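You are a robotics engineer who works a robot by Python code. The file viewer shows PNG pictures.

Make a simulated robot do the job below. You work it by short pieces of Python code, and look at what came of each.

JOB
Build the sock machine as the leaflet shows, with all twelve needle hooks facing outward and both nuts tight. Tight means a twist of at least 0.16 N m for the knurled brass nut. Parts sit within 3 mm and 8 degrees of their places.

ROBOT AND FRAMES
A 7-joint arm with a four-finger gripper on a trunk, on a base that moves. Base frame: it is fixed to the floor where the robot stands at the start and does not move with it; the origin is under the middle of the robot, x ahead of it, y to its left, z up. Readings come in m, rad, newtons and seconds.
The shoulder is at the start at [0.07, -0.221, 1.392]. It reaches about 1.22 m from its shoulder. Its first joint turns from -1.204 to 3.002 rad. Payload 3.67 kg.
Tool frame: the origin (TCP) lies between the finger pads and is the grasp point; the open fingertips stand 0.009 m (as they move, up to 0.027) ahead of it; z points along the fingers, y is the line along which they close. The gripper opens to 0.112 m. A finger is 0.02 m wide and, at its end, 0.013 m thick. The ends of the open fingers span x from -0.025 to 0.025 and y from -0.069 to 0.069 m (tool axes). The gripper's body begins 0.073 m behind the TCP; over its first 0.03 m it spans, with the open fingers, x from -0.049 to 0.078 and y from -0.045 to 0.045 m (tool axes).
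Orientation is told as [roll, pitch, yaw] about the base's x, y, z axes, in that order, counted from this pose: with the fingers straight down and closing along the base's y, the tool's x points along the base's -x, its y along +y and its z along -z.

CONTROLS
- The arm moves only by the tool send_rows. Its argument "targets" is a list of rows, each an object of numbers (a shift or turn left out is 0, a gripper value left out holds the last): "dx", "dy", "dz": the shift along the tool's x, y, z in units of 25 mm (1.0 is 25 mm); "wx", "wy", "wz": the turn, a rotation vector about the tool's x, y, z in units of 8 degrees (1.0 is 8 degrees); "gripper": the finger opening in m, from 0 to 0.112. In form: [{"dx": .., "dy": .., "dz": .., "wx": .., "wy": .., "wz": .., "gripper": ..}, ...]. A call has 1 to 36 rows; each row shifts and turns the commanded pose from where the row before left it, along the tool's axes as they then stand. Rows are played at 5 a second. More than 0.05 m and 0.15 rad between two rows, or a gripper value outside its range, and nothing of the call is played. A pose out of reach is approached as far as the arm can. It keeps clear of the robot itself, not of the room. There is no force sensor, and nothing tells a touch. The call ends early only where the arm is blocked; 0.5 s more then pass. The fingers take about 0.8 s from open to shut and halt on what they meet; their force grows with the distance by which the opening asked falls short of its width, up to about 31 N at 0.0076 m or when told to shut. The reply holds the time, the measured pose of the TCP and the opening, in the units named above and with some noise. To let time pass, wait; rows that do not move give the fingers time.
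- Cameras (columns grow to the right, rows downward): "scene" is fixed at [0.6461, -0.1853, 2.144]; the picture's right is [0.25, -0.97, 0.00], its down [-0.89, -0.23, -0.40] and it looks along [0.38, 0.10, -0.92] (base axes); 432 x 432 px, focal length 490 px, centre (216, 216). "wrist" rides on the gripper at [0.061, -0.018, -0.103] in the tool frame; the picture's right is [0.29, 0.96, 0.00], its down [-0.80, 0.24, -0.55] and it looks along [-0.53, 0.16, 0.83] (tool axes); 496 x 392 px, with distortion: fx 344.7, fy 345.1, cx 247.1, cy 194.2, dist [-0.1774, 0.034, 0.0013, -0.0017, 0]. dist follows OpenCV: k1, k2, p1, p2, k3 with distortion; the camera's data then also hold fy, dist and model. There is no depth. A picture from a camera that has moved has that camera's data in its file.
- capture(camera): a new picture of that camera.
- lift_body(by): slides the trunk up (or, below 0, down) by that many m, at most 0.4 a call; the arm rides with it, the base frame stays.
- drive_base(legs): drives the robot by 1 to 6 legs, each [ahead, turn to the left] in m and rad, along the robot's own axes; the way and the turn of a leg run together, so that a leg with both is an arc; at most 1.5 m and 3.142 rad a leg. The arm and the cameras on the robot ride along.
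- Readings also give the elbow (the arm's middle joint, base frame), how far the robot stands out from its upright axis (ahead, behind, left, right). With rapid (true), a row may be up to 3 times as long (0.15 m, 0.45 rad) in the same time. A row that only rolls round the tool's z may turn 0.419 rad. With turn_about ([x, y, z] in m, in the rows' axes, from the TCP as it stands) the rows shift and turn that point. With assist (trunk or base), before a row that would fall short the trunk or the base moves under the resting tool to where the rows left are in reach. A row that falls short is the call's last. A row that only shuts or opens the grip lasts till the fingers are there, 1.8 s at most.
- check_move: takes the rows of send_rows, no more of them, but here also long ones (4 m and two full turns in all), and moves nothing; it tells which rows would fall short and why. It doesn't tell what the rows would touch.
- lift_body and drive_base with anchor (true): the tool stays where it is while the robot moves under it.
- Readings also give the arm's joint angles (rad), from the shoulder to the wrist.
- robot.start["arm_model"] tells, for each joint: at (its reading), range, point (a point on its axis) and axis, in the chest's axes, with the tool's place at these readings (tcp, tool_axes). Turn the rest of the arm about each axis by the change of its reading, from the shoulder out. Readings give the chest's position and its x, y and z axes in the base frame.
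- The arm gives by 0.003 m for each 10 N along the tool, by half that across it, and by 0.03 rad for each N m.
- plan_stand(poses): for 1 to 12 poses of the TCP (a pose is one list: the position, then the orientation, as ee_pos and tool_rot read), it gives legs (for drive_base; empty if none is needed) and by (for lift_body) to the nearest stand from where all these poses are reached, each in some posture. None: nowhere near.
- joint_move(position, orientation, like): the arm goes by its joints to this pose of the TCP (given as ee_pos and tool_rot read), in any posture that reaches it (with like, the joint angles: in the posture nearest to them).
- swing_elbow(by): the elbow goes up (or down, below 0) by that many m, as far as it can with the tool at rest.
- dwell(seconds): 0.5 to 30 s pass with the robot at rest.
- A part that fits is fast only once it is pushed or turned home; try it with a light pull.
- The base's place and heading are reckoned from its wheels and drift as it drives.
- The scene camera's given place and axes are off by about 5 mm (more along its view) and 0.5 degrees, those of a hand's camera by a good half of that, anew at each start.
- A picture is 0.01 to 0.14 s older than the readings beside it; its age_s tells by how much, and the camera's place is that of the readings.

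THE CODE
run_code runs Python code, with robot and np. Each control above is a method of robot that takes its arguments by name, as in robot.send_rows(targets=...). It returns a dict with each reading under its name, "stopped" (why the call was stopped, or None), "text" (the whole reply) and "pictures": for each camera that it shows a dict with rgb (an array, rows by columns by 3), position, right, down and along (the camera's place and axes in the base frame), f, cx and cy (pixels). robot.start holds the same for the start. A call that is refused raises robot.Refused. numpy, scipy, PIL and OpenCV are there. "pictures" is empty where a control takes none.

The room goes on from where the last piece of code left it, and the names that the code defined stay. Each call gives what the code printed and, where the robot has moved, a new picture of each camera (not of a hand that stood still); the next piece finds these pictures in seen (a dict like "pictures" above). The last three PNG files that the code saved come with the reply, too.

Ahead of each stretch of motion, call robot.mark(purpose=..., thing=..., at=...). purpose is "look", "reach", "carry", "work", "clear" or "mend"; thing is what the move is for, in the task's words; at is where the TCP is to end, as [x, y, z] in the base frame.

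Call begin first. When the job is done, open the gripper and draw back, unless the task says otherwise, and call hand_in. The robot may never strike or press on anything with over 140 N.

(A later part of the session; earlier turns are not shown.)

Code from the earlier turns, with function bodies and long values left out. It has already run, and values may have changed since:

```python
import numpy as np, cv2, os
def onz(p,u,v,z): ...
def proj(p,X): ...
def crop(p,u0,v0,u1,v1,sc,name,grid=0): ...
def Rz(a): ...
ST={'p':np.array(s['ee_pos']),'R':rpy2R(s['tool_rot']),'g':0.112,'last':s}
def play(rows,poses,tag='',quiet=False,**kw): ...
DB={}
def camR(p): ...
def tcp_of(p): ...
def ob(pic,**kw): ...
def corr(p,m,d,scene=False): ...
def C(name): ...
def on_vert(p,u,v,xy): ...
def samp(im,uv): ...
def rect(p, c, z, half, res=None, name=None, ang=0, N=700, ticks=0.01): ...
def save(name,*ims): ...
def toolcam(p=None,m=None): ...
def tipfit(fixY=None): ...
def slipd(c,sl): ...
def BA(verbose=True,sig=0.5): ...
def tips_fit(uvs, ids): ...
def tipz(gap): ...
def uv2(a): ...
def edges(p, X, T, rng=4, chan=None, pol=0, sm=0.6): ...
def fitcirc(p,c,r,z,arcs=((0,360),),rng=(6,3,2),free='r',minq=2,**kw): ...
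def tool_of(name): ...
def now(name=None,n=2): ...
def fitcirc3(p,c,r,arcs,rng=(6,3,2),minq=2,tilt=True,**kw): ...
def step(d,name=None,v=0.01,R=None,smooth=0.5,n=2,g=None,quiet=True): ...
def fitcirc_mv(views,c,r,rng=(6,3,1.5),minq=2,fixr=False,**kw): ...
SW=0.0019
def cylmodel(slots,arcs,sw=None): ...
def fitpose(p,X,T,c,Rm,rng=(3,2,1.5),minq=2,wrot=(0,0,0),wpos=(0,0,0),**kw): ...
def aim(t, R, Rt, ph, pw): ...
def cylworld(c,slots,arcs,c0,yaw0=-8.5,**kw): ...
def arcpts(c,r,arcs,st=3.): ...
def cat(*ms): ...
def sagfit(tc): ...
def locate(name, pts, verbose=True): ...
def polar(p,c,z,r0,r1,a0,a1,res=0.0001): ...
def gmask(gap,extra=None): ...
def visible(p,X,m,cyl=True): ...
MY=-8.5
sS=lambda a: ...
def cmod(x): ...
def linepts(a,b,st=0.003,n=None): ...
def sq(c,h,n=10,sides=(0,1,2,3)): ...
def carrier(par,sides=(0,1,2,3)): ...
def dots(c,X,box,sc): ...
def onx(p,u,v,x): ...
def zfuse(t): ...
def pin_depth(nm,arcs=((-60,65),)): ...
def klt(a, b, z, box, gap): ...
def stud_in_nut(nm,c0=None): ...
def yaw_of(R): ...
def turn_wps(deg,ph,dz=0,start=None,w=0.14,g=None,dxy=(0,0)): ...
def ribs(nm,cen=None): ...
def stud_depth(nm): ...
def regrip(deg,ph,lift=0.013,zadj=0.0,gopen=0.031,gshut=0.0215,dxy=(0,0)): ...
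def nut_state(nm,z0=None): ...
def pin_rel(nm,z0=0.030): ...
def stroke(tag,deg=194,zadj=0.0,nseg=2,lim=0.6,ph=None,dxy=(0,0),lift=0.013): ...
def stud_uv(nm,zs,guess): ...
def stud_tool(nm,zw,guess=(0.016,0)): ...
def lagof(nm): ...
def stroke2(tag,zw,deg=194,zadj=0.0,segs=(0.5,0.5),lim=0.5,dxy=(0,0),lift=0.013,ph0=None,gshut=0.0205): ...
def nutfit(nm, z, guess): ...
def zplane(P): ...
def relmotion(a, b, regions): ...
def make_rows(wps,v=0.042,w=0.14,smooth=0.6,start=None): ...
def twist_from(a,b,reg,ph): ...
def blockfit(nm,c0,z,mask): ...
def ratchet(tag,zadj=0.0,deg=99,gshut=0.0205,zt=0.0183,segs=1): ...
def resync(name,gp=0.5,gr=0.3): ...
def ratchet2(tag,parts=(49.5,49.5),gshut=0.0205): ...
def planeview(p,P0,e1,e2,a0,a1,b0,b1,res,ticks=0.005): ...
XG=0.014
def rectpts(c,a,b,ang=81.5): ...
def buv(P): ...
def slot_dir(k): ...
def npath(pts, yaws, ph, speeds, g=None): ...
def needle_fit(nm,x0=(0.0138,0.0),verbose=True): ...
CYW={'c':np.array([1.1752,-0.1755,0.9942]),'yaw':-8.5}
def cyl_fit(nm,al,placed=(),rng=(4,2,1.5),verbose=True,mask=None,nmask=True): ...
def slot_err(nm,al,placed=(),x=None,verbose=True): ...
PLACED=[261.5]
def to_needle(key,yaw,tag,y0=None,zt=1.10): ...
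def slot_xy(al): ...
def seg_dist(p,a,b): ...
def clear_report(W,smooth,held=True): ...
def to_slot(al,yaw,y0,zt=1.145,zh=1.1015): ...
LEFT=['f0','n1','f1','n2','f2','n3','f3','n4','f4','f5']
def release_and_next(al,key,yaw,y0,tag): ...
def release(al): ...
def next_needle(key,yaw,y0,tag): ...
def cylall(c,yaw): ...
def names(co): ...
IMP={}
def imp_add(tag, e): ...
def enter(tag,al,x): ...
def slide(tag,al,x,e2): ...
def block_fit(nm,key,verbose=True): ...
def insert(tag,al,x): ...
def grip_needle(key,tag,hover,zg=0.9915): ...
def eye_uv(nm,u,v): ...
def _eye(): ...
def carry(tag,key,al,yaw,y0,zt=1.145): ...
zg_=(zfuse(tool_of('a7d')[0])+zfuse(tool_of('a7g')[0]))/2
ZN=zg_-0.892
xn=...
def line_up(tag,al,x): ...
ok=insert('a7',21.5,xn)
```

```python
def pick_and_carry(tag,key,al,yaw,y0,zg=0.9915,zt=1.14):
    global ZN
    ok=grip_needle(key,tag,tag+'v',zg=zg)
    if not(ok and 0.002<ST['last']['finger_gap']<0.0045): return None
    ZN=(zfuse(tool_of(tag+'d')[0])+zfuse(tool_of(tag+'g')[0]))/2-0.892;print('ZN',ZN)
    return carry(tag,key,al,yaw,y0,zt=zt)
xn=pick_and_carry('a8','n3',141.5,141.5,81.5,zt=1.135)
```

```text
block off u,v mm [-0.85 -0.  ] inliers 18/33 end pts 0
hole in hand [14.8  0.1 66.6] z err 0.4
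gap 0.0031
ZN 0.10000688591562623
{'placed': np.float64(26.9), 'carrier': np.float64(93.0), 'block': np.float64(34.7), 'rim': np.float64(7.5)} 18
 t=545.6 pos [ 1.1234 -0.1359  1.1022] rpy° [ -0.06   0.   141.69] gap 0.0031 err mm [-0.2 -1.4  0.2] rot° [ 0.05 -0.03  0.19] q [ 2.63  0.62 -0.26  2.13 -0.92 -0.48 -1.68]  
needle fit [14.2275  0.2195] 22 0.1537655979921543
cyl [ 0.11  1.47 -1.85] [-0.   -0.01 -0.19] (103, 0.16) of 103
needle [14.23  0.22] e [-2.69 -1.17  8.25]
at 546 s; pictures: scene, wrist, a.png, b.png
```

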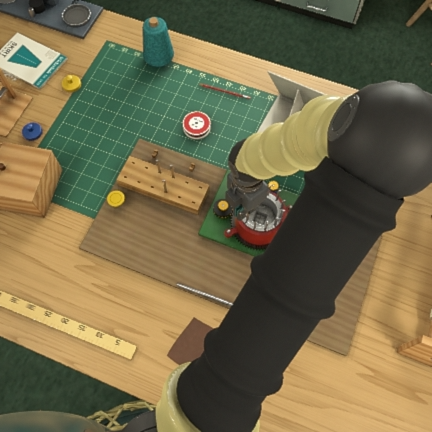

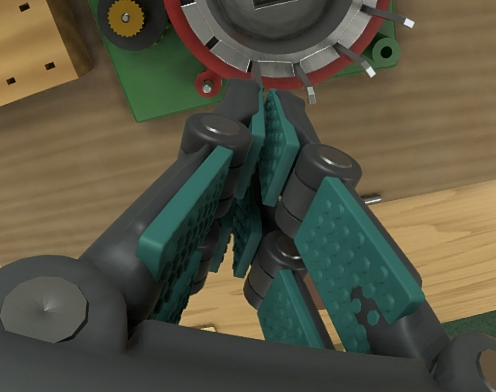

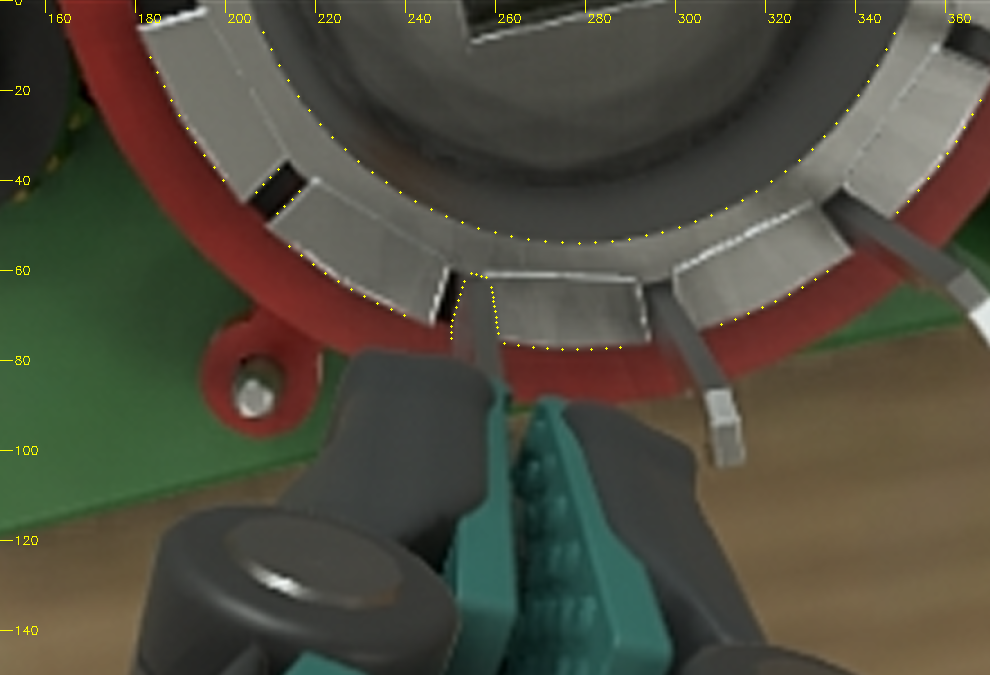

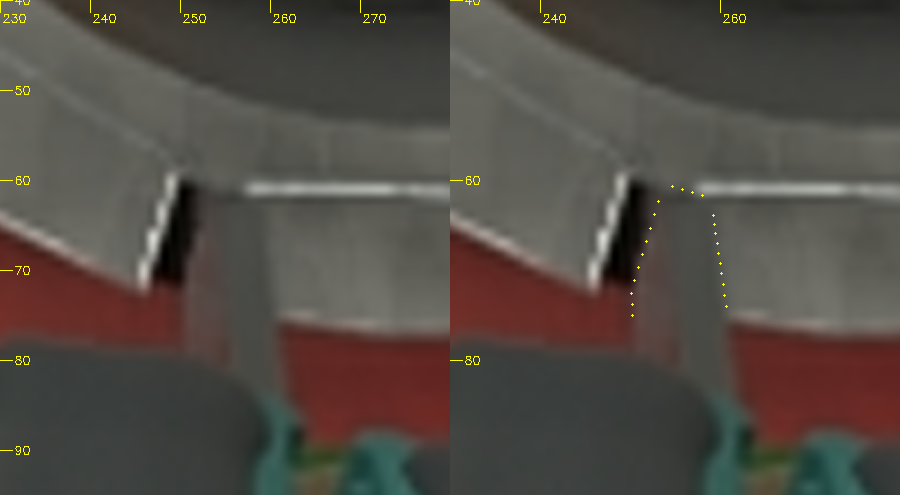

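```python
e,x,Xc=slot_err('a8h',141.5,PLACED,x=xn,verbose=False);IMP['a8']=[];imp_add('a8',e)
t,R=step(ST['R']@[0.85*e[0],0.7*e[1],e[2]-0.0022],'a8l',v=0.006,n=4)
e,x,Xc=slot_err('a8l',141.5,PLACED,x=xn);imp_add('a8',e)
print(needle_fit('a8l',x0=tuple(xn))[::2])
save('/tmp/b.png',crop(DB['a8l'],230,40,290,95,14,None,grid=10))
```

```text
cyl [-2.27  0.84 -1.58] [-0.   -0.01 -0.23] (100, 0.15) of 100
needle [14.23  0.22] e [0.33 0.86 4.17]
(array([0.0138, 0.0005]), 22)
at 547 s; pictures: scene, wrist, b.png
```

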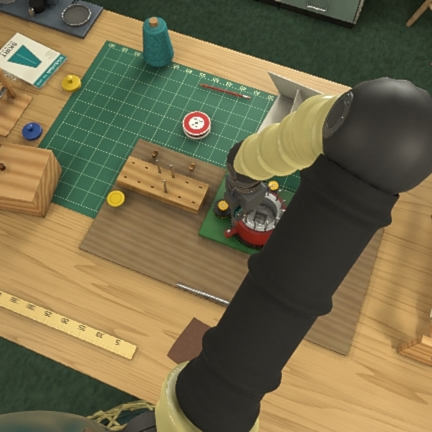

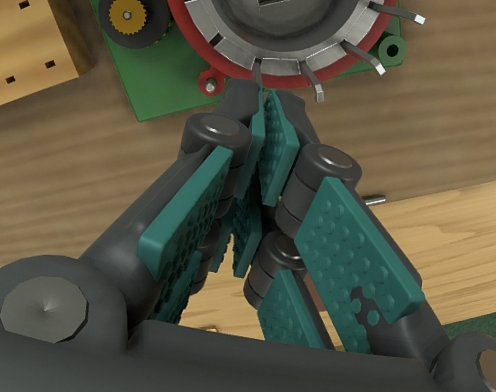

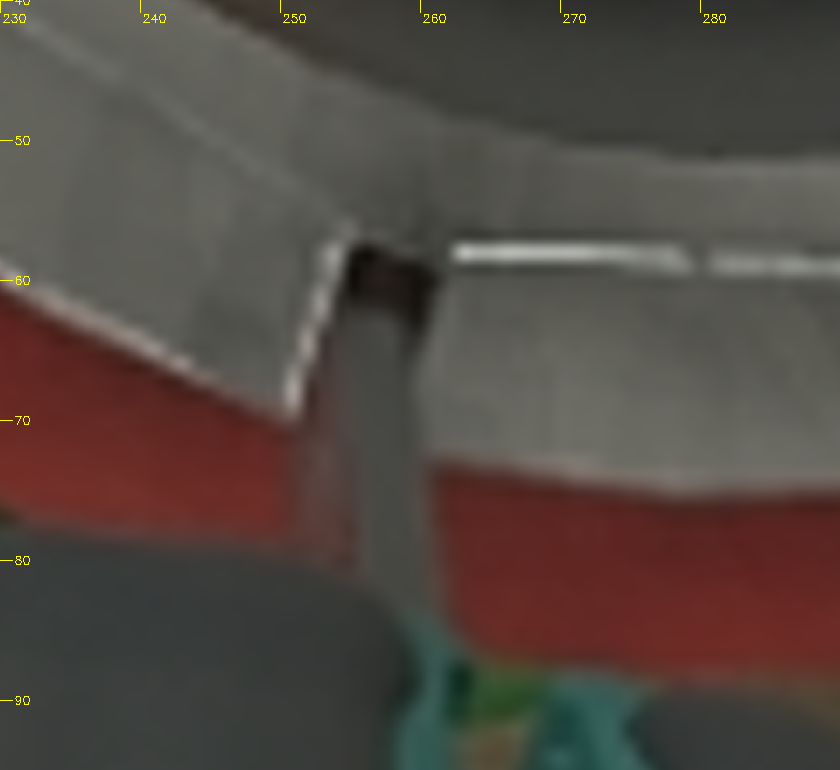

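```python
xn2=np.array([0.01385,0.0004]);IMP['a8']=[p_+ST['R']@np.r_[xn-xn2,0] for p_ in IMP['a8']];xn=xn2
e2,dz=enter('a8',141.5,xn)
if e2[2]<-0.0026 and dz<0.002:
    e3,dz=slide('a8',141.5,xn,e2)
    save('/tmp/b.png',*[crop(DB['a8'+k],230,40,290,150,5,None,grid=10) for k in 'lik'])
```

```text
cyl [-0.65  0.44 -2.68] [-0.   -0.01 -0.17] (100, 0.18) of 100
needle [13.85  0.4 ] e [ 0.57 -0.   -4.02]
z err change -0.95
cyl [-0.95  0.6  -2.66] [-0.   -0.01 -0.61] (87, 0.26) of 90
needle [13.85  0.4 ] e [ -0.25   0.35 -44.5 ]
z err change 1.54 z 1.0475
at 549 s; pictures: scene, wrist, b.png
```

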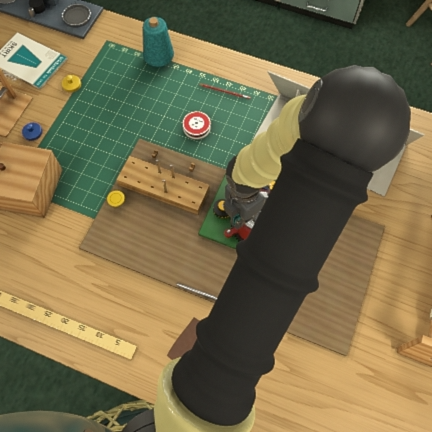

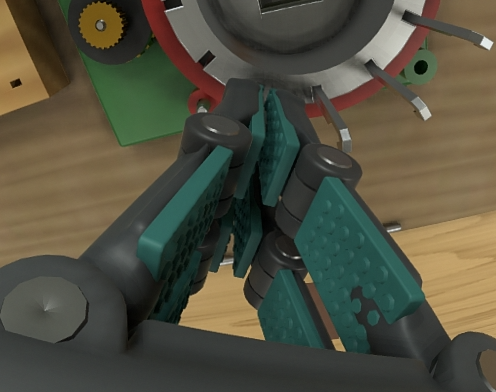

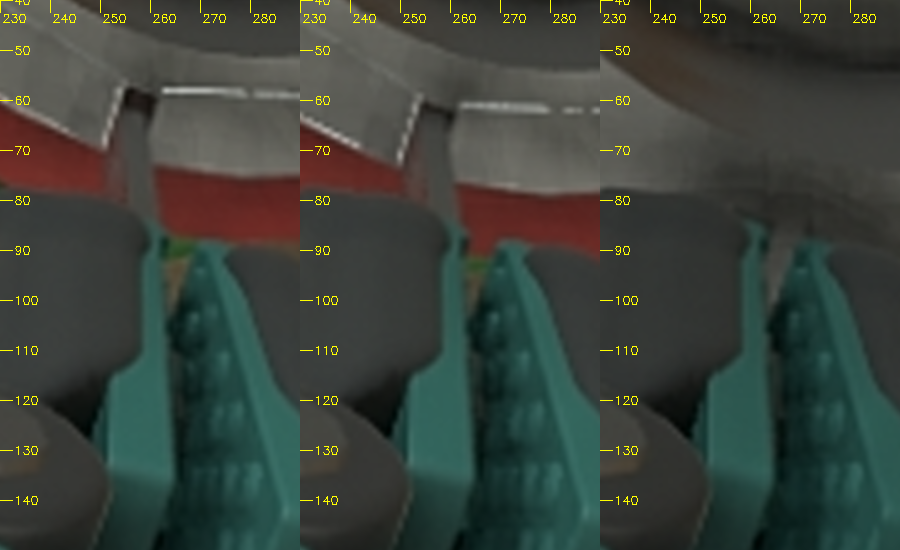

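```python
release(141.5);now('a8u',3)
fr=next_needle('f3',81.5,141.5,'a9')
save('/tmp/a.png',crop(DB['a8u'],150,0,450,180,3.3,None,grid=10))
save('/tmp/b.png',crop(DB['a9v'],170,0,430,160,3.8,None,grid=10))
```

```text
t=554.1 pos [1.2586 0.1435 1.0238] rpy° [-0.06  0.   81.7 ] gap 0.0152 err mm [-0.3  0.  -0.2] rot° [-0.01 -0.05  0.2 ] q [ 2.14  0.21  0.05  1.6  -0.31 -0.55 -0.81]  
block off u,v mm [0.9  0.27] inliers 36/38 end pts 6
hole in hand [14.2  0.3 98.9]
at 554 s; pictures: scene, wrist, a.png, b.png
```

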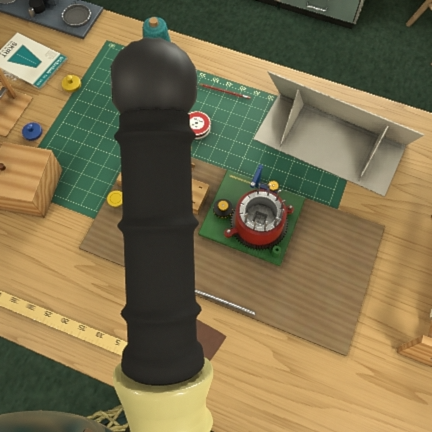

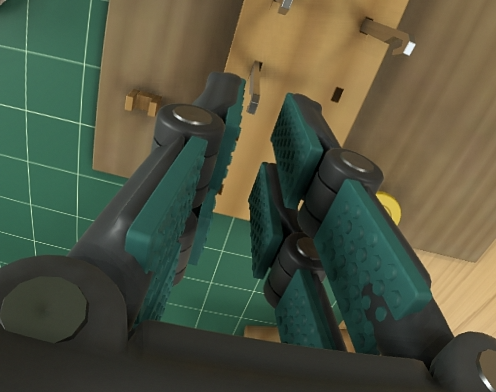

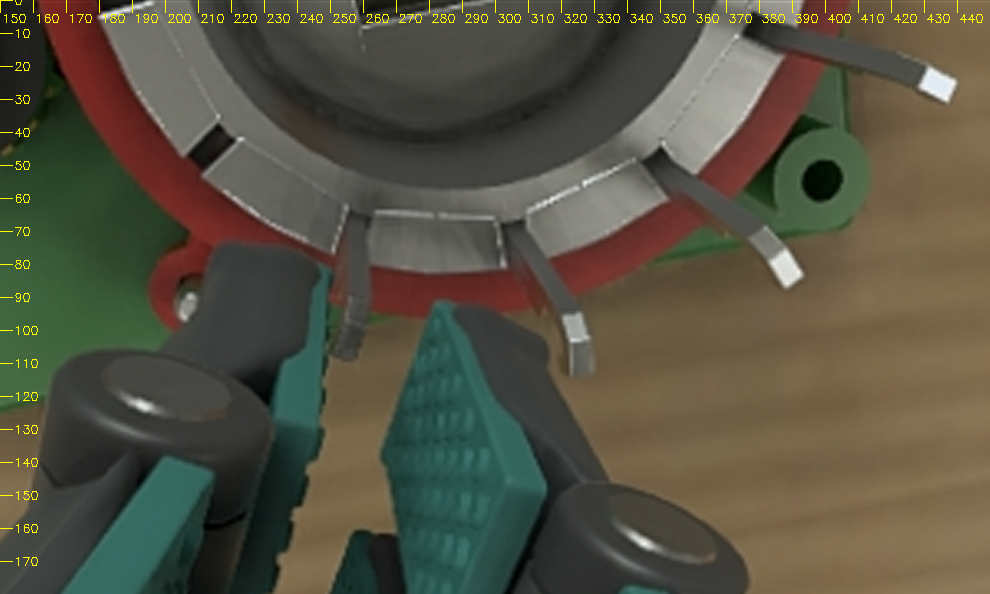

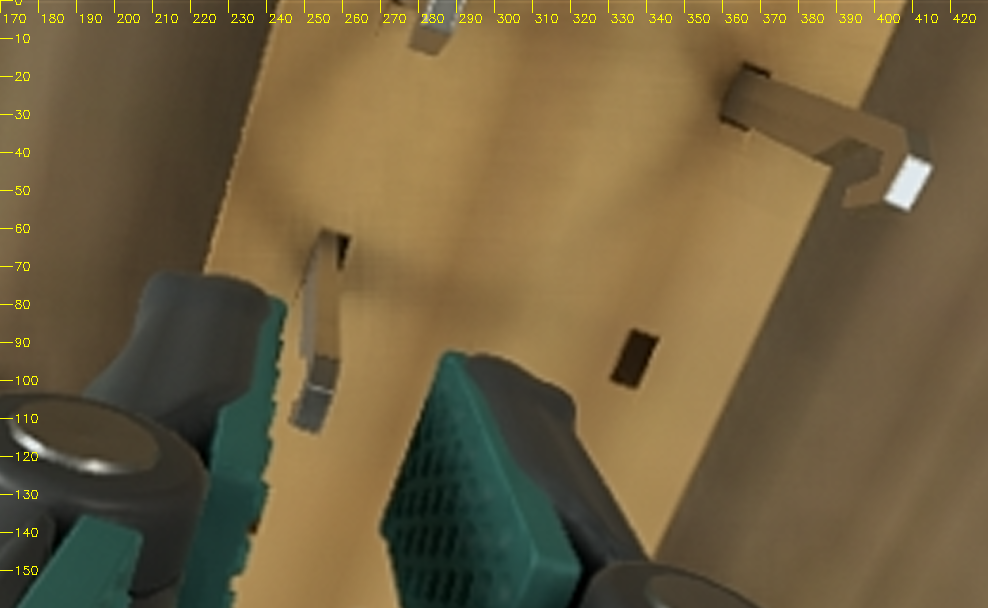

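```python
xn=pick_and_carry('a9','f3',51.5,51.5,81.5,zg=0.996,zt=1.145)
```

```text
block off u,v mm [0.94 0.27] inliers 33/35 end pts 6
hole in hand [15.  -0.3 71.7] z err 0.5
gap 0.0029
ZN 0.10467861553572289
{'placed': np.float64(26.9), 'carrier': np.float64(23.5), 'block': np.float64(34.4), 'rim': np.float64(7.5)} 18
 t=560.8 pos [ 1.2154 -0.123   1.106 ] rpy° [-0.17 -0.06 51.62] gap 0.0029 err mm [-0.8  0.9 -0.7] rot° [-0.06 -0.17  0.12] q [ 2.47  0.42 -0.3   1.9  -0.26 -0.48 -0.67]  
needle fit [13.5111  0.2571] 13 0.09225516278040802
cyl [ 1.29  1.24 -0.66] [-0.01  0.   -0.09] (110, 0.15) of 110
needle [13.51  0.26] e [ 0.98 -0.25  7.96]
at 561 s; pictures: scene, wrist, a.png, b.png
```

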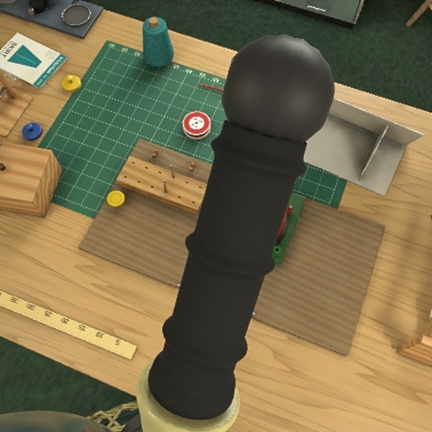

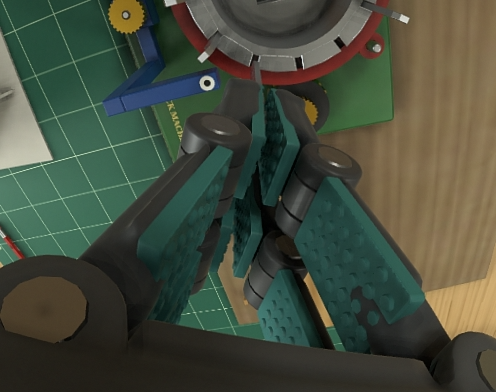

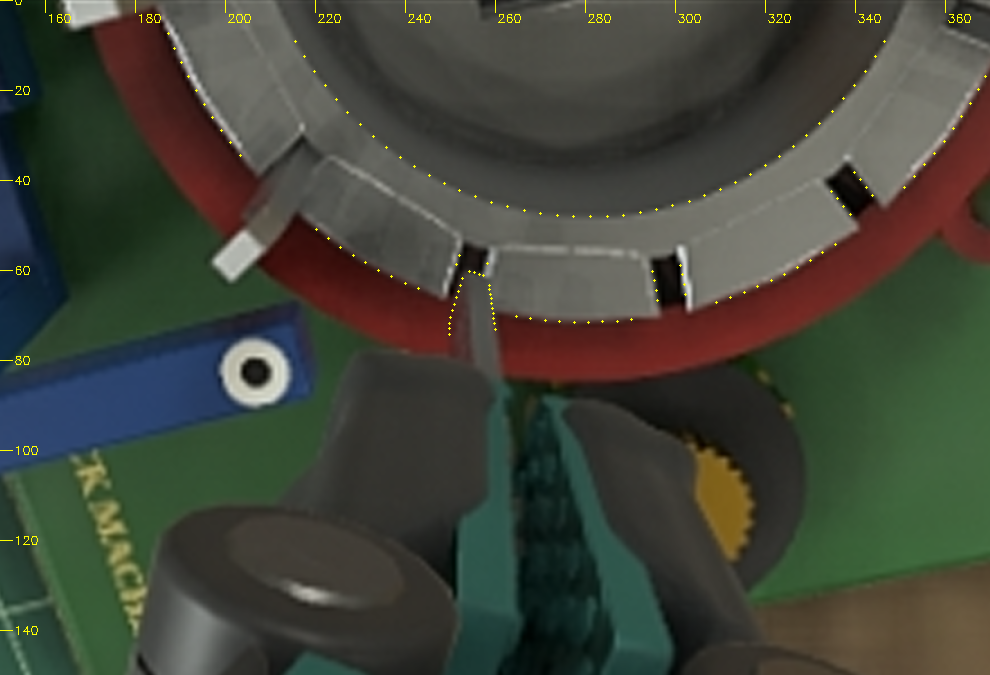

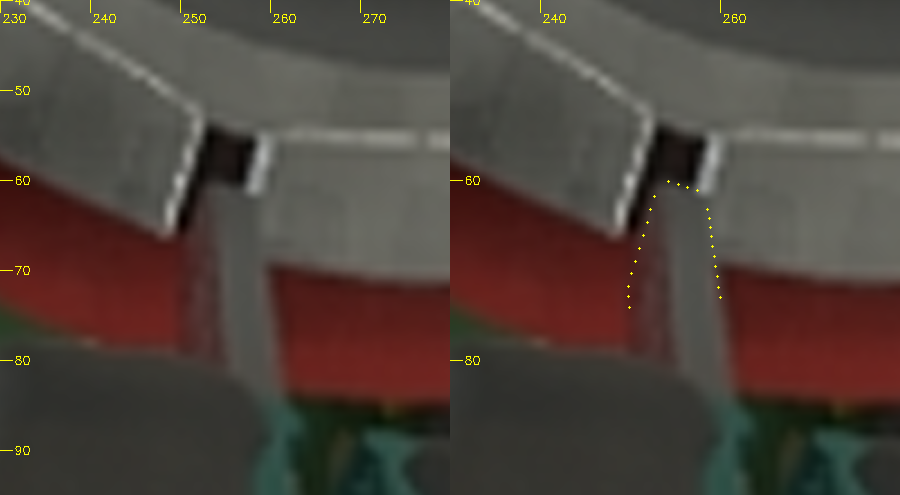

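```python
ok=insert('a9',51.5,xn);print(ok)
```

```text
cyl [ 0.78 -0.35 -0.8 ] [-0.01  0.   -0.14] (112, 0.16) of 112
needle [13.51  0.26] e [0.02 0.73 2.32]
cyl [0.55 0.29 0.18] [-0.01  0.01 -0.14] (111, 0.16) of 111
needle [13.51  0.26] e [-0.52 -0.04 -3.18]
z err change 1.45
cyl [ 1.17  1.03 -2.11] [-0.01  0.   -0.01] (95, 0.2) of 96
needle [13.51  0.26] e [ -1.25   0.19 -45.14]
z err change -0.19 z 1.0521
True
at 564 s; pictures: scene, wrist, b.png
```

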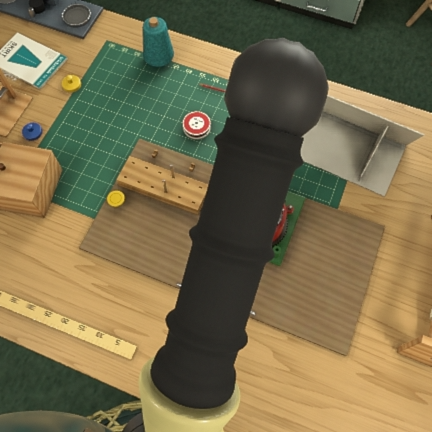

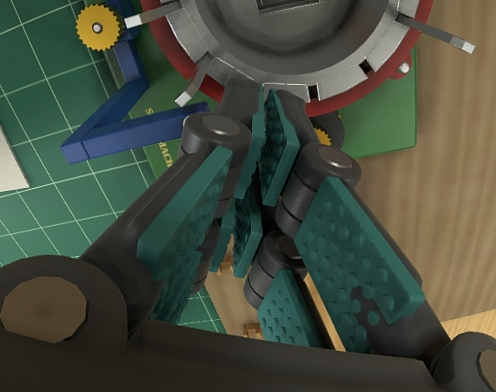

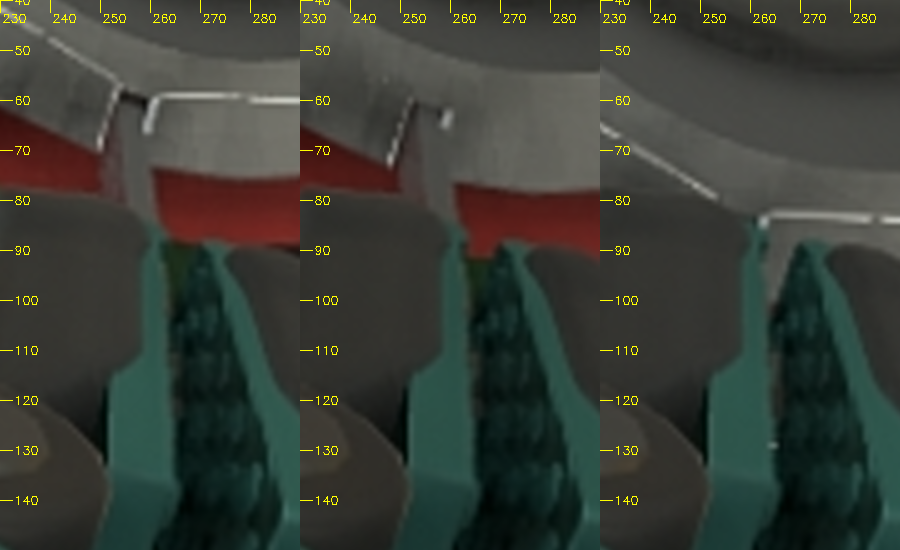

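```python
release(51.5);now('a9u',3)
fr=next_needle('n2',81.5,51.5,'aA')
save('/tmp/a.png',crop(DB['a9u'],130,0,430,180,3.3,None,grid=10))
save('/tmp/b.png',crop(DB['aAv'],120,0,400,160,3.5,None,grid=10))
```

```text
t=569.1 pos [1.2014 0.1098 1.0259] rpy° [ 0.06  0.   81.53] gap 0.0162 err mm [-1.9  0.5  1.9] rot° [0.01 0.06 0.03] q [ 2.21  0.22  0.02  1.78 -0.35 -0.44 -0.77]  
block off u,v mm [ 0.54 -0.  ] inliers 47/59 end pts 0
hole in hand [ 13.8   0.1 100. ]
at 569 s; pictures: scene, wrist, a.png, b.png
```

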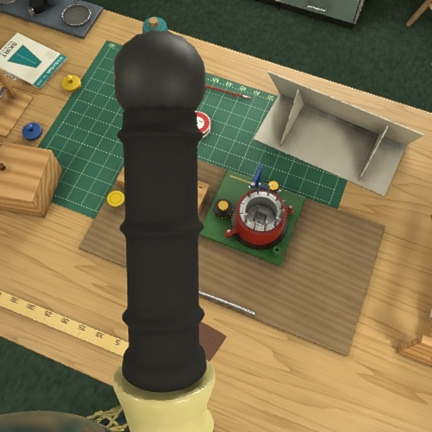

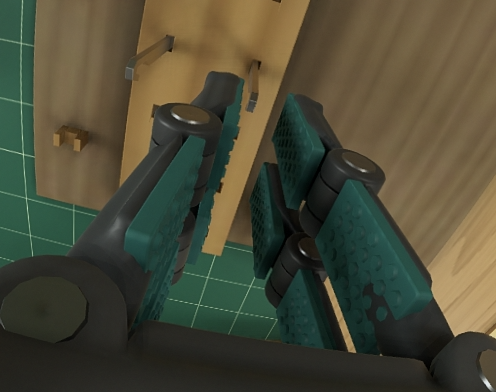

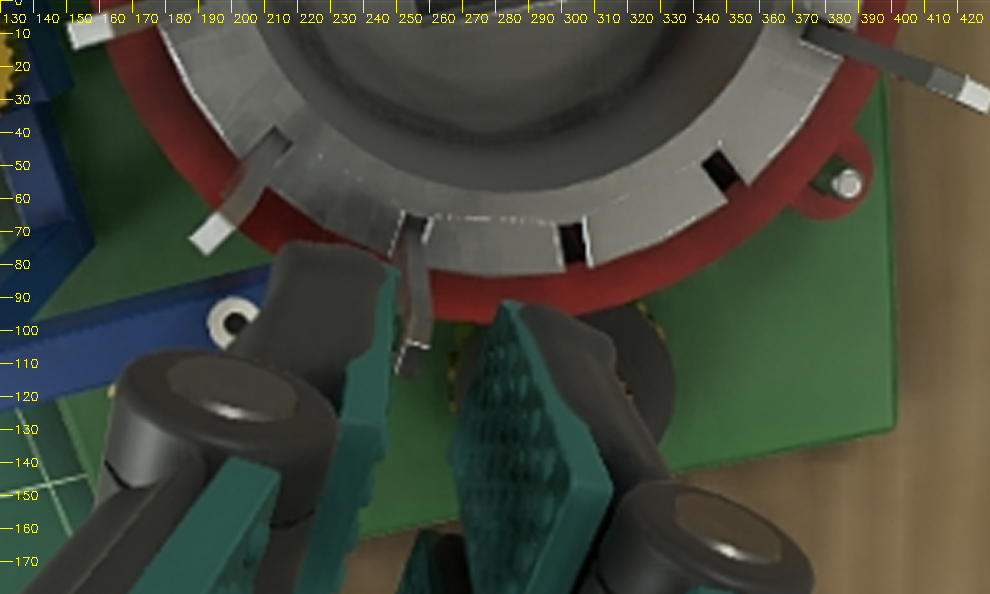

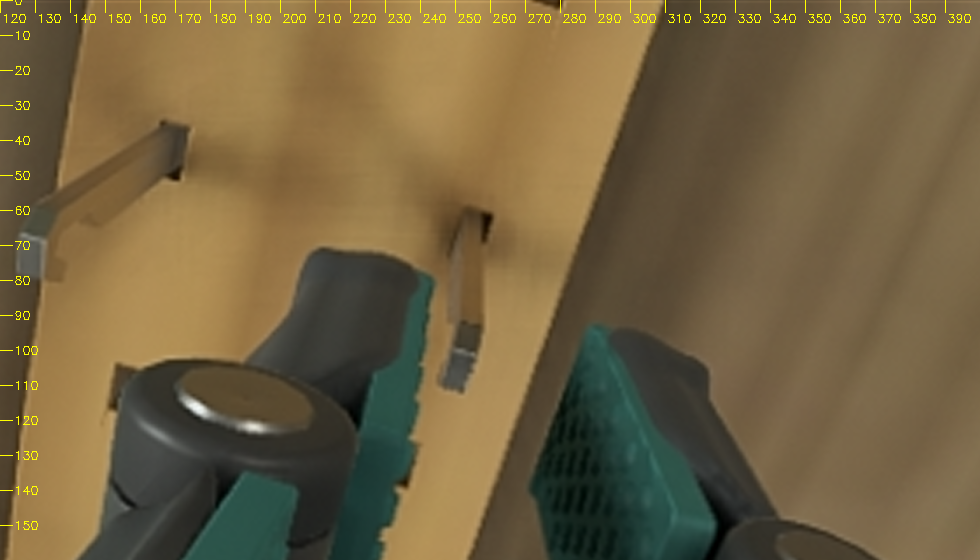

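```python
xn=pick_and_carry('aA','n2',111.5,111.5,81.5,zt=1.13)
```

```text
block off u,v mm [-1.2 -0. ] inliers 14/34 end pts 0
hole in hand [15.6  1.7 65.4] z err -0.0
gap 0.0029
ZN 0.09865619792539182
{'placed': np.float64(26.9), 'carrier': np.float64(75.3), 'block': np.float64(51.6), 'rim': np.float64(7.5)} 16
 t=575.4 pos [ 1.1505 -0.1148  1.1014] rpy° [  0.     0.17 111.44] gap 0.0029 err mm [-0.5 -0.6  0.7] rot° [-0.16 -0.06 -0.06] q [ 2.56  0.53 -0.24  2.06 -0.7  -0.45 -1.3 ]  
needle fit [16.6023 -0.9568] 19 0.13453011994815017
cyl [ 0.44  1.48 -2.33] [-0.01 -0.   -0.54] (102, 0.15) of 102
needle [16.6  -0.96] e [-3.97  0.96  9.89]
at 575 s; pictures: scene, wrist, a.png, b.png
```

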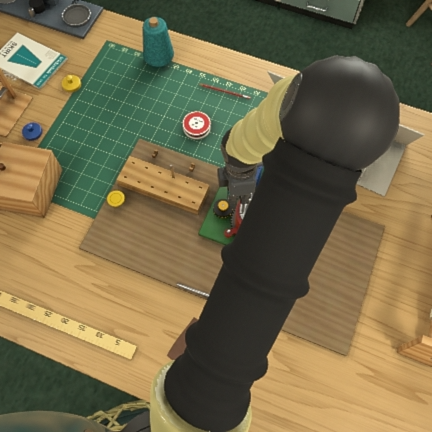

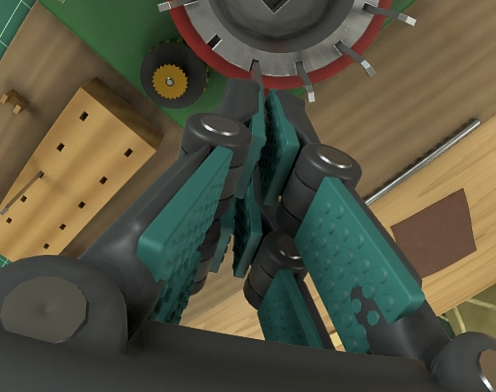

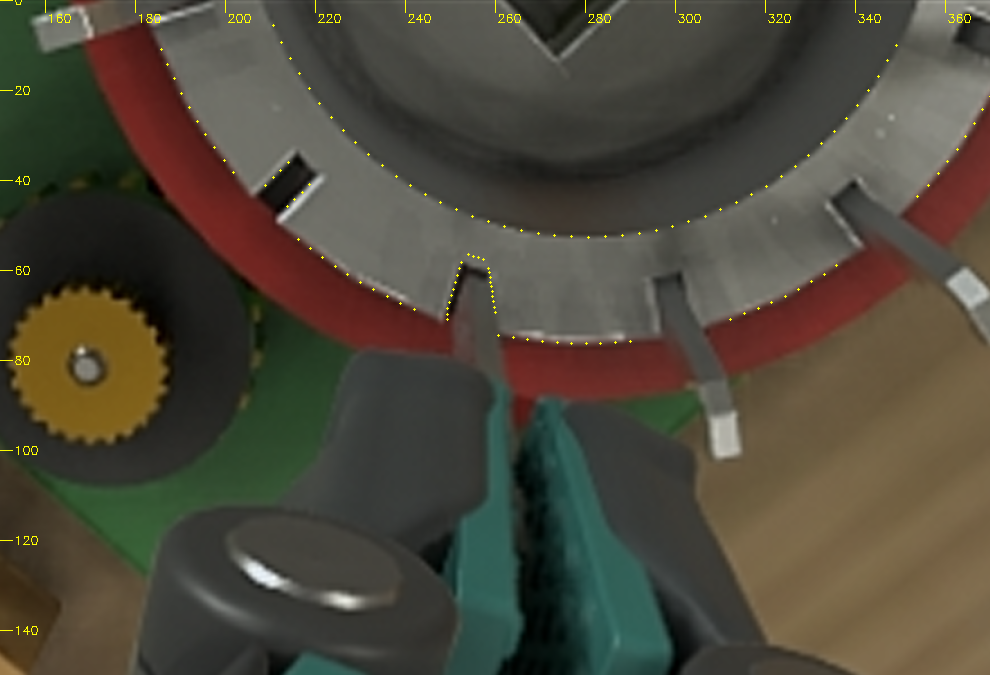

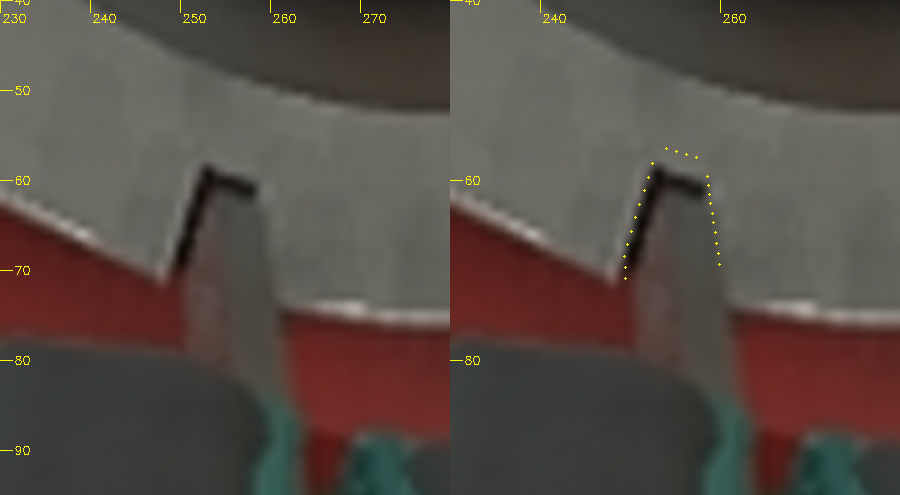

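```python
xn=np.array([0.0143,0.0001]);CYW['yaw']=-9.0
e,x,Xc=slot_err('aAh',111.5,PLACED,x=xn)
e=line_up('aA',111.5,xn)
t,R=tool_of('aAl')
save('/tmp/a.png',dots(C('aAl'),cyl_fit('aAl',111.5,PLACED,verbose=False)[2],(150,0,370,150),4.5))
```

```text
cyl [ 0.43  1.47 -2.31] [-0.01 -0.   -0.05] (101, 0.15) of 101
needle [14.3  0.1] e [-1.66 -0.09  9.88]
cyl [-1.72  1.17 -0.76] [-0.01 -0.   -0.01] (98, 0.16) of 98
needle [14.3  0.1] e [ 0.05 -0.38  0.93]
at 576 s; pictures: scene, wrist, b.png, a.png
```

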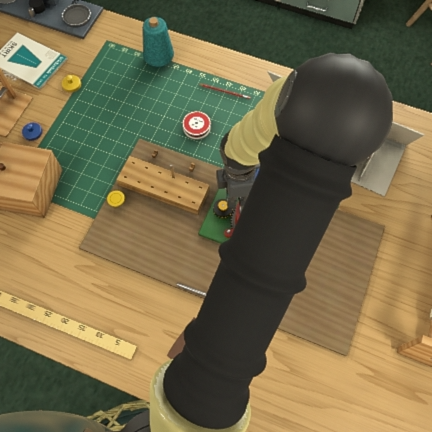

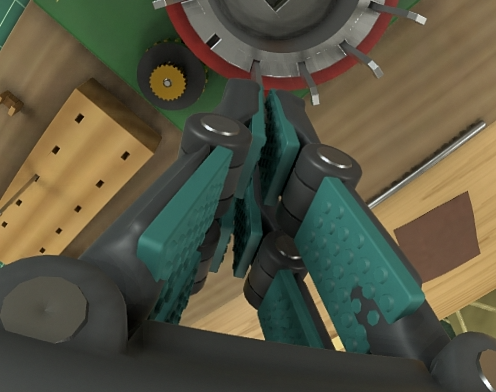

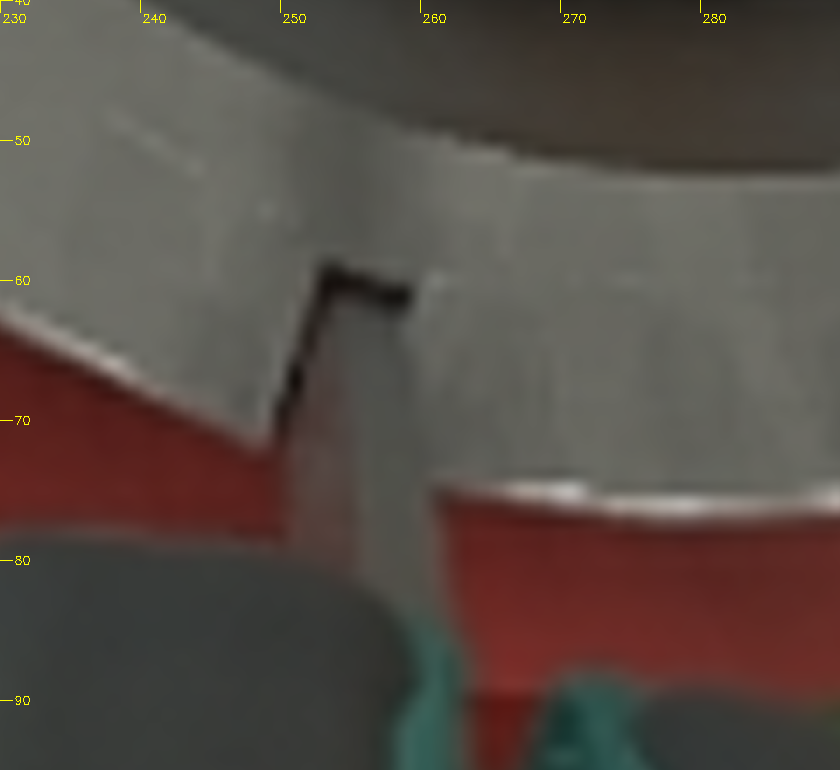

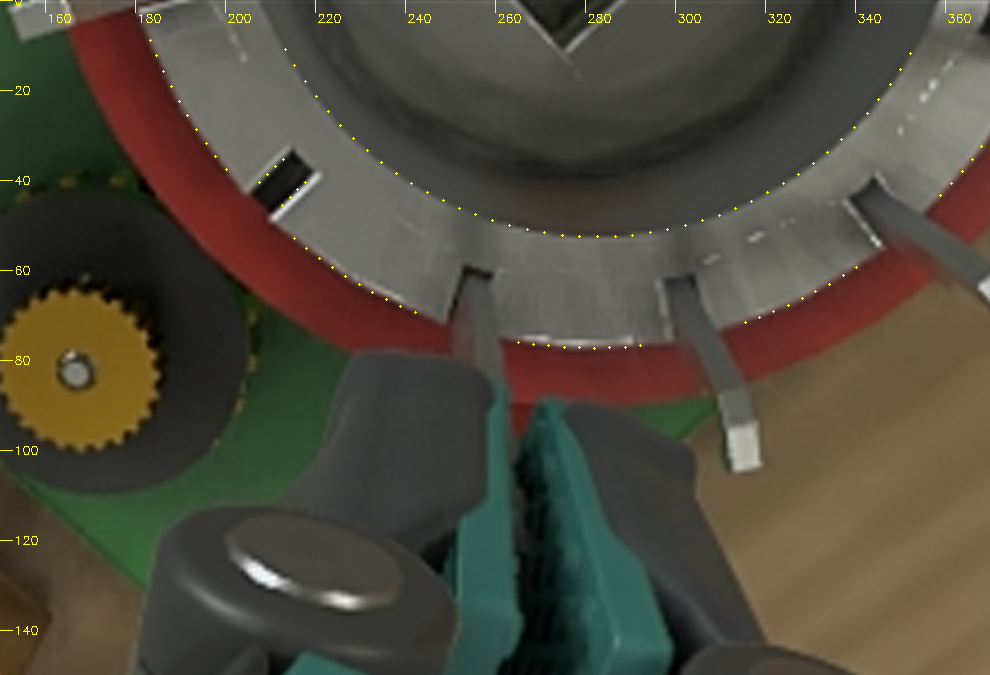

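```python
IMP['aA']=[IMP['aA'][1],IMP['aA'][1]-ST['R']@[0,0.3*e[1],0]]
e2,dz=enter('aA',111.5,xn)
if e2[2]<-0.0026 and dz<0.002:
    e3,dz=slide('aA',111.5,xn,e2)
    save('/tmp/b.png',*[crop(DB['aA'+k],230,40,290,150,5,None,grid=10) for k in 'lik'])
```

```text
cyl [ 0.97  0.64 -1.69] [-0.01 -0.    0.02] (103, 0.18) of 103
needle [14.3  0.1] e [-0.19  0.3  -3.68]
z err change 0.31
cyl [-0.17  0.93 -0.48] [-0.01 -0.   -0.1 ] (82, 0.23) of 84
needle [14.3  0.1] e [ -0.11  -0.68 -44.53]
z err change 2.70 z 1.0477
at 579 s; pictures: scene, wrist, b.png
```

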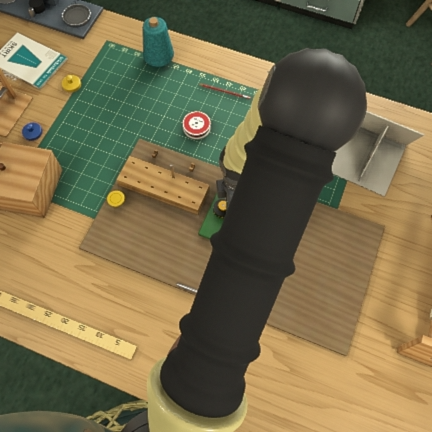

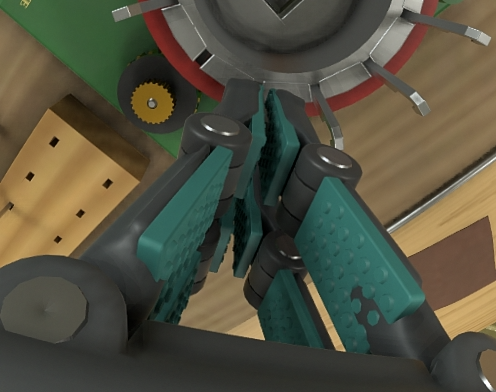

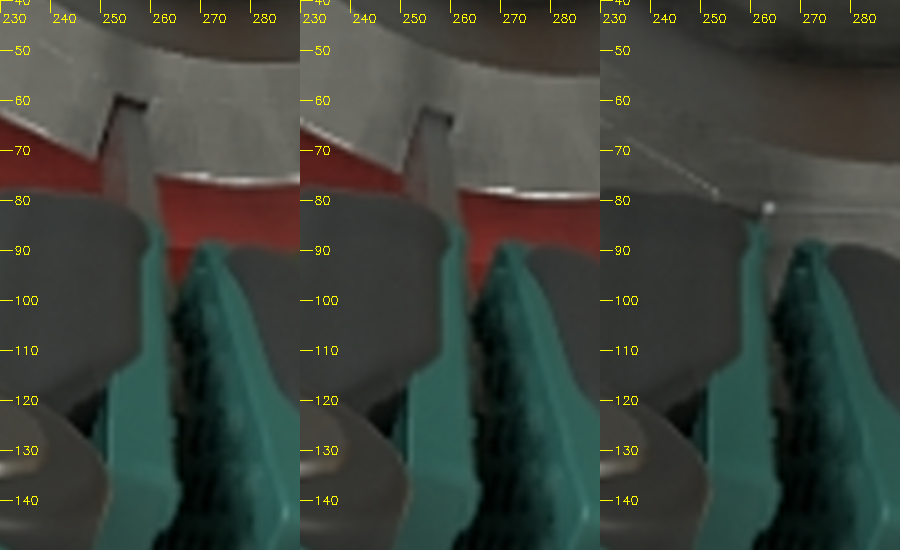

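```python
release(111.5);now('aAu',3)
fr=next_needle('f2',81.5,111.5,'aB')
save('/tmp/a.png',crop(DB['aAu'],130,0,450,180,3.1,None,grid=10))
save('/tmp/b.png',crop(DB['aBv'],170,0,400,160,4,None,grid=10))
```

```text
t=583.2 pos [1.2521 0.1029 1.0249] rpy° [-0.06 -0.06 81.36] gap 0.0161 err mm [-0.6  1.   0.9] rot° [ 0.05 -0.07 -0.14] q [ 2.17  0.26  0.02  1.66 -0.34 -0.52 -0.82]  
block off u,v mm [0.76 0.32] inliers 44/44 end pts 12
hole in hand [14.3 -0.2 99.3]
at 583 s; pictures: scene, wrist, a.png, b.png
```

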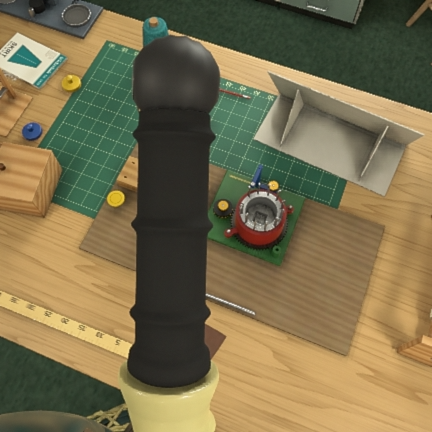

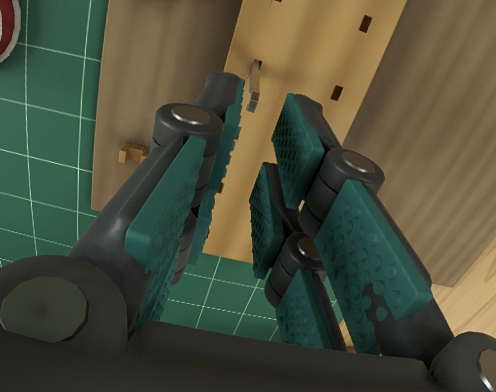

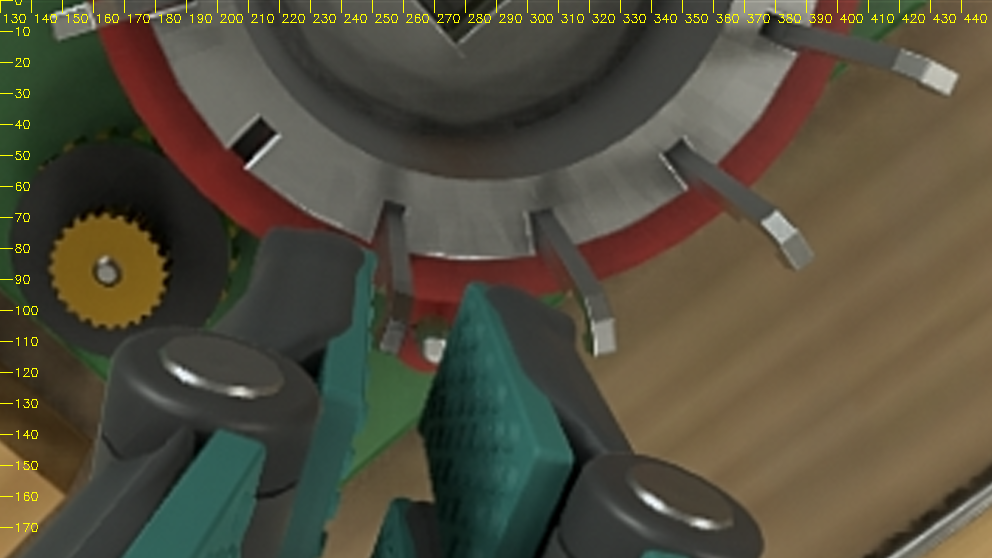

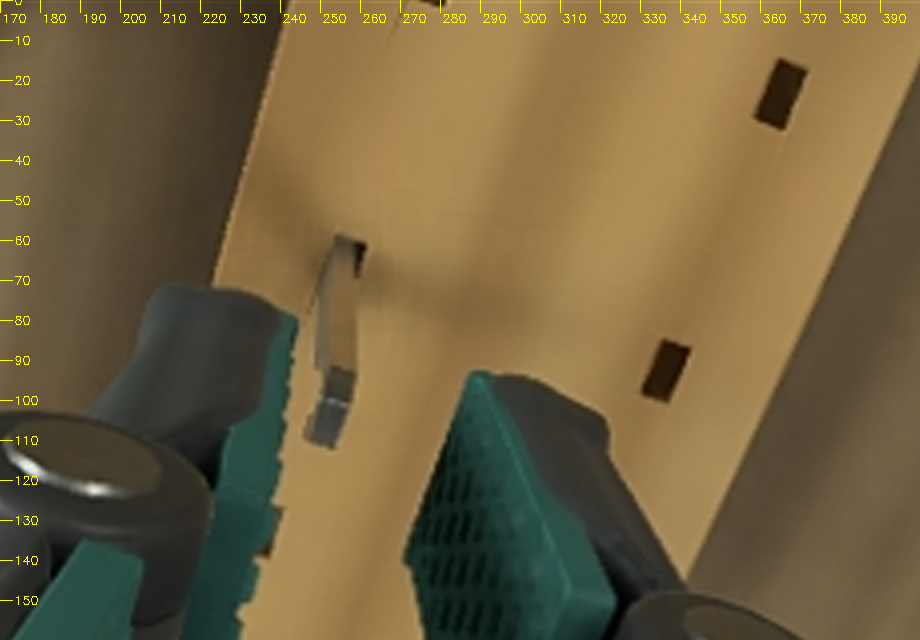

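```python
xn=pick_and_carry('aB','f2',81.5,81.0,81.5,zt=1.13)
```

```text
block off u,v mm [ 0.64 -0.1 ] inliers 38/43 end pts 10
hole in hand [13.7  0.8 65.8] z err -1.2
gap 0.003
ZN 0.09863762154559308
{'placed': np.float64(26.9), 'carrier': np.float64(49.8), 'rim': np.float64(7.5)} 16
 t=589.1 pos [ 1.1843 -0.1113  1.0992] rpy° [ 0.11 -0.17 80.9 ] gap 0.003 err mm [-0.8 -1.  -1.4] rot° [ 0.19  0.08 -0.1 ] q [ 2.5   0.48 -0.25  1.98 -0.48 -0.46 -0.97]  
needle fit [14.3472 -0.3907] 14 0.16298651411353965
cyl [ 0.69 -0.17 -1.12] [-0.01 -0.    0.  ] (92, 0.17) of 92
needle [14.35 -0.39] e [-2.27 -0.34  7.78]
at 589 s; pictures: scene, wrist, a.png, b.png
```

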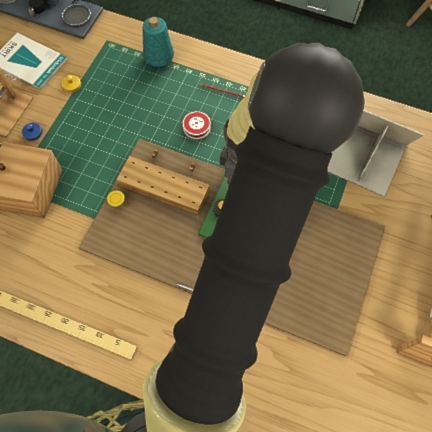

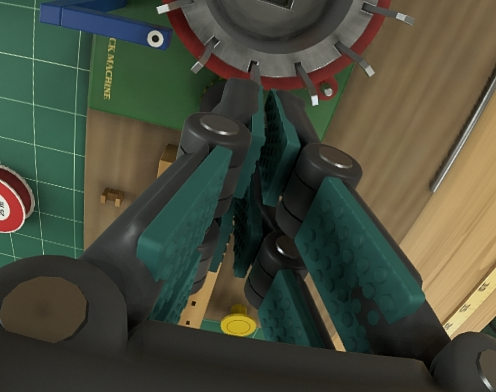

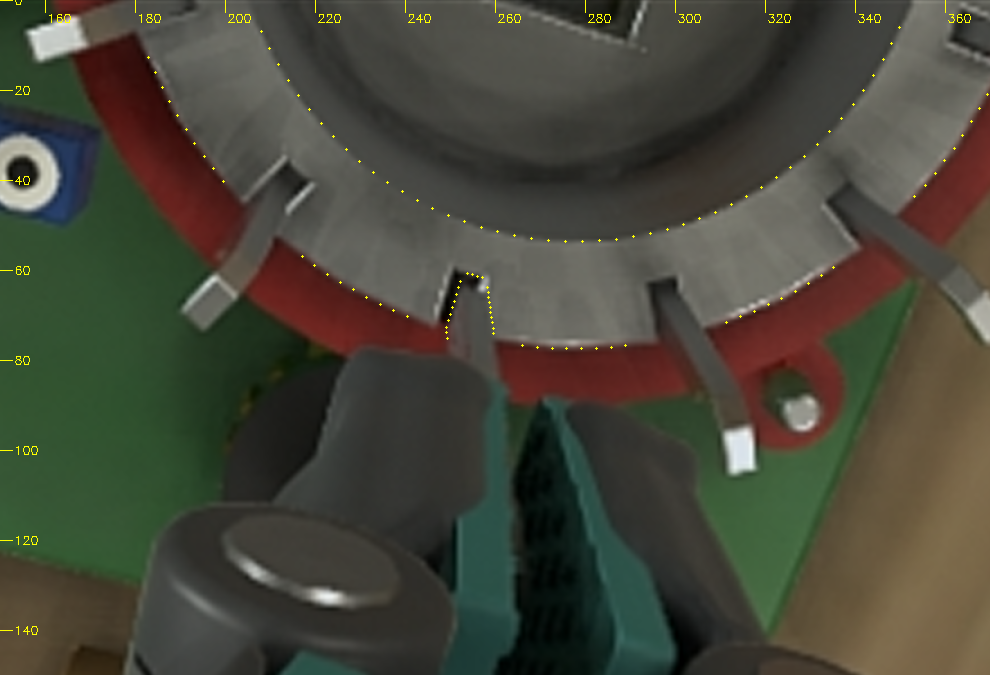

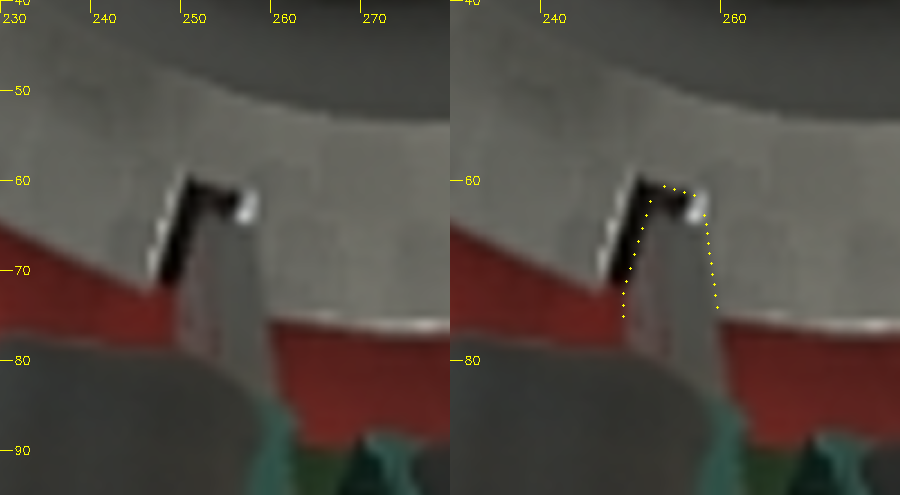

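```python
xn=np.array([0.0129,0.0002])
def wall_check(nm,al):
    cc,RR,Xc,q=cyl_fit(nm,al,PLACED,verbose=False);c=C(nm);u=RR@uv2(al-MY);w=RR@uv2(al-MY+90)
    X=np.array([cc+u*r_-w*SW for r_ in np.linspace(0.049,0.054,5)]);T=np.tile(u,(5,1))
    m,n_,qq=edges(c,X,T,2.0);P=np.array([onz(c,*k,cc[2]) for k in m]);return ((P-X)@w*1e3).round(2),qq.round(0),proj(c,X).round(1)[[0,-1]]
print(wall_check('aBh',81.5),wall_check('aAl',111.5))
e=line_up('aB',81.5,xn);print(wall_check('aBl',81.5))
```

```text
(array([0.05, 0.08, 0.05, 0.07, 0.09]), array([54., 57., 61., 59., 54.]), array([[249.9,  61.9],
       [247.4,  70.1]])) (array([0.14, 0.08, 0.07, 0.11, 0.12]), array([32., 27., 28., 32., 29.]), array([[252. ,  60.9],
       [249.4,  69.4]]))
cyl [ 1.25  1.59 -0.57] [-0.01  0.    0.  ] (90, 0.22) of 91
needle [12.9  0.2] e [0.15 0.14 2.05]
(array([0.1 , 0.05, 0.06, 0.08, 0.07]), array([21., 13., 17., 25., 27.]), array([[252.3,  63. ],
       [249.8,  71.4]]))
at 590 s; pictures: scene, wrist, b.png
```

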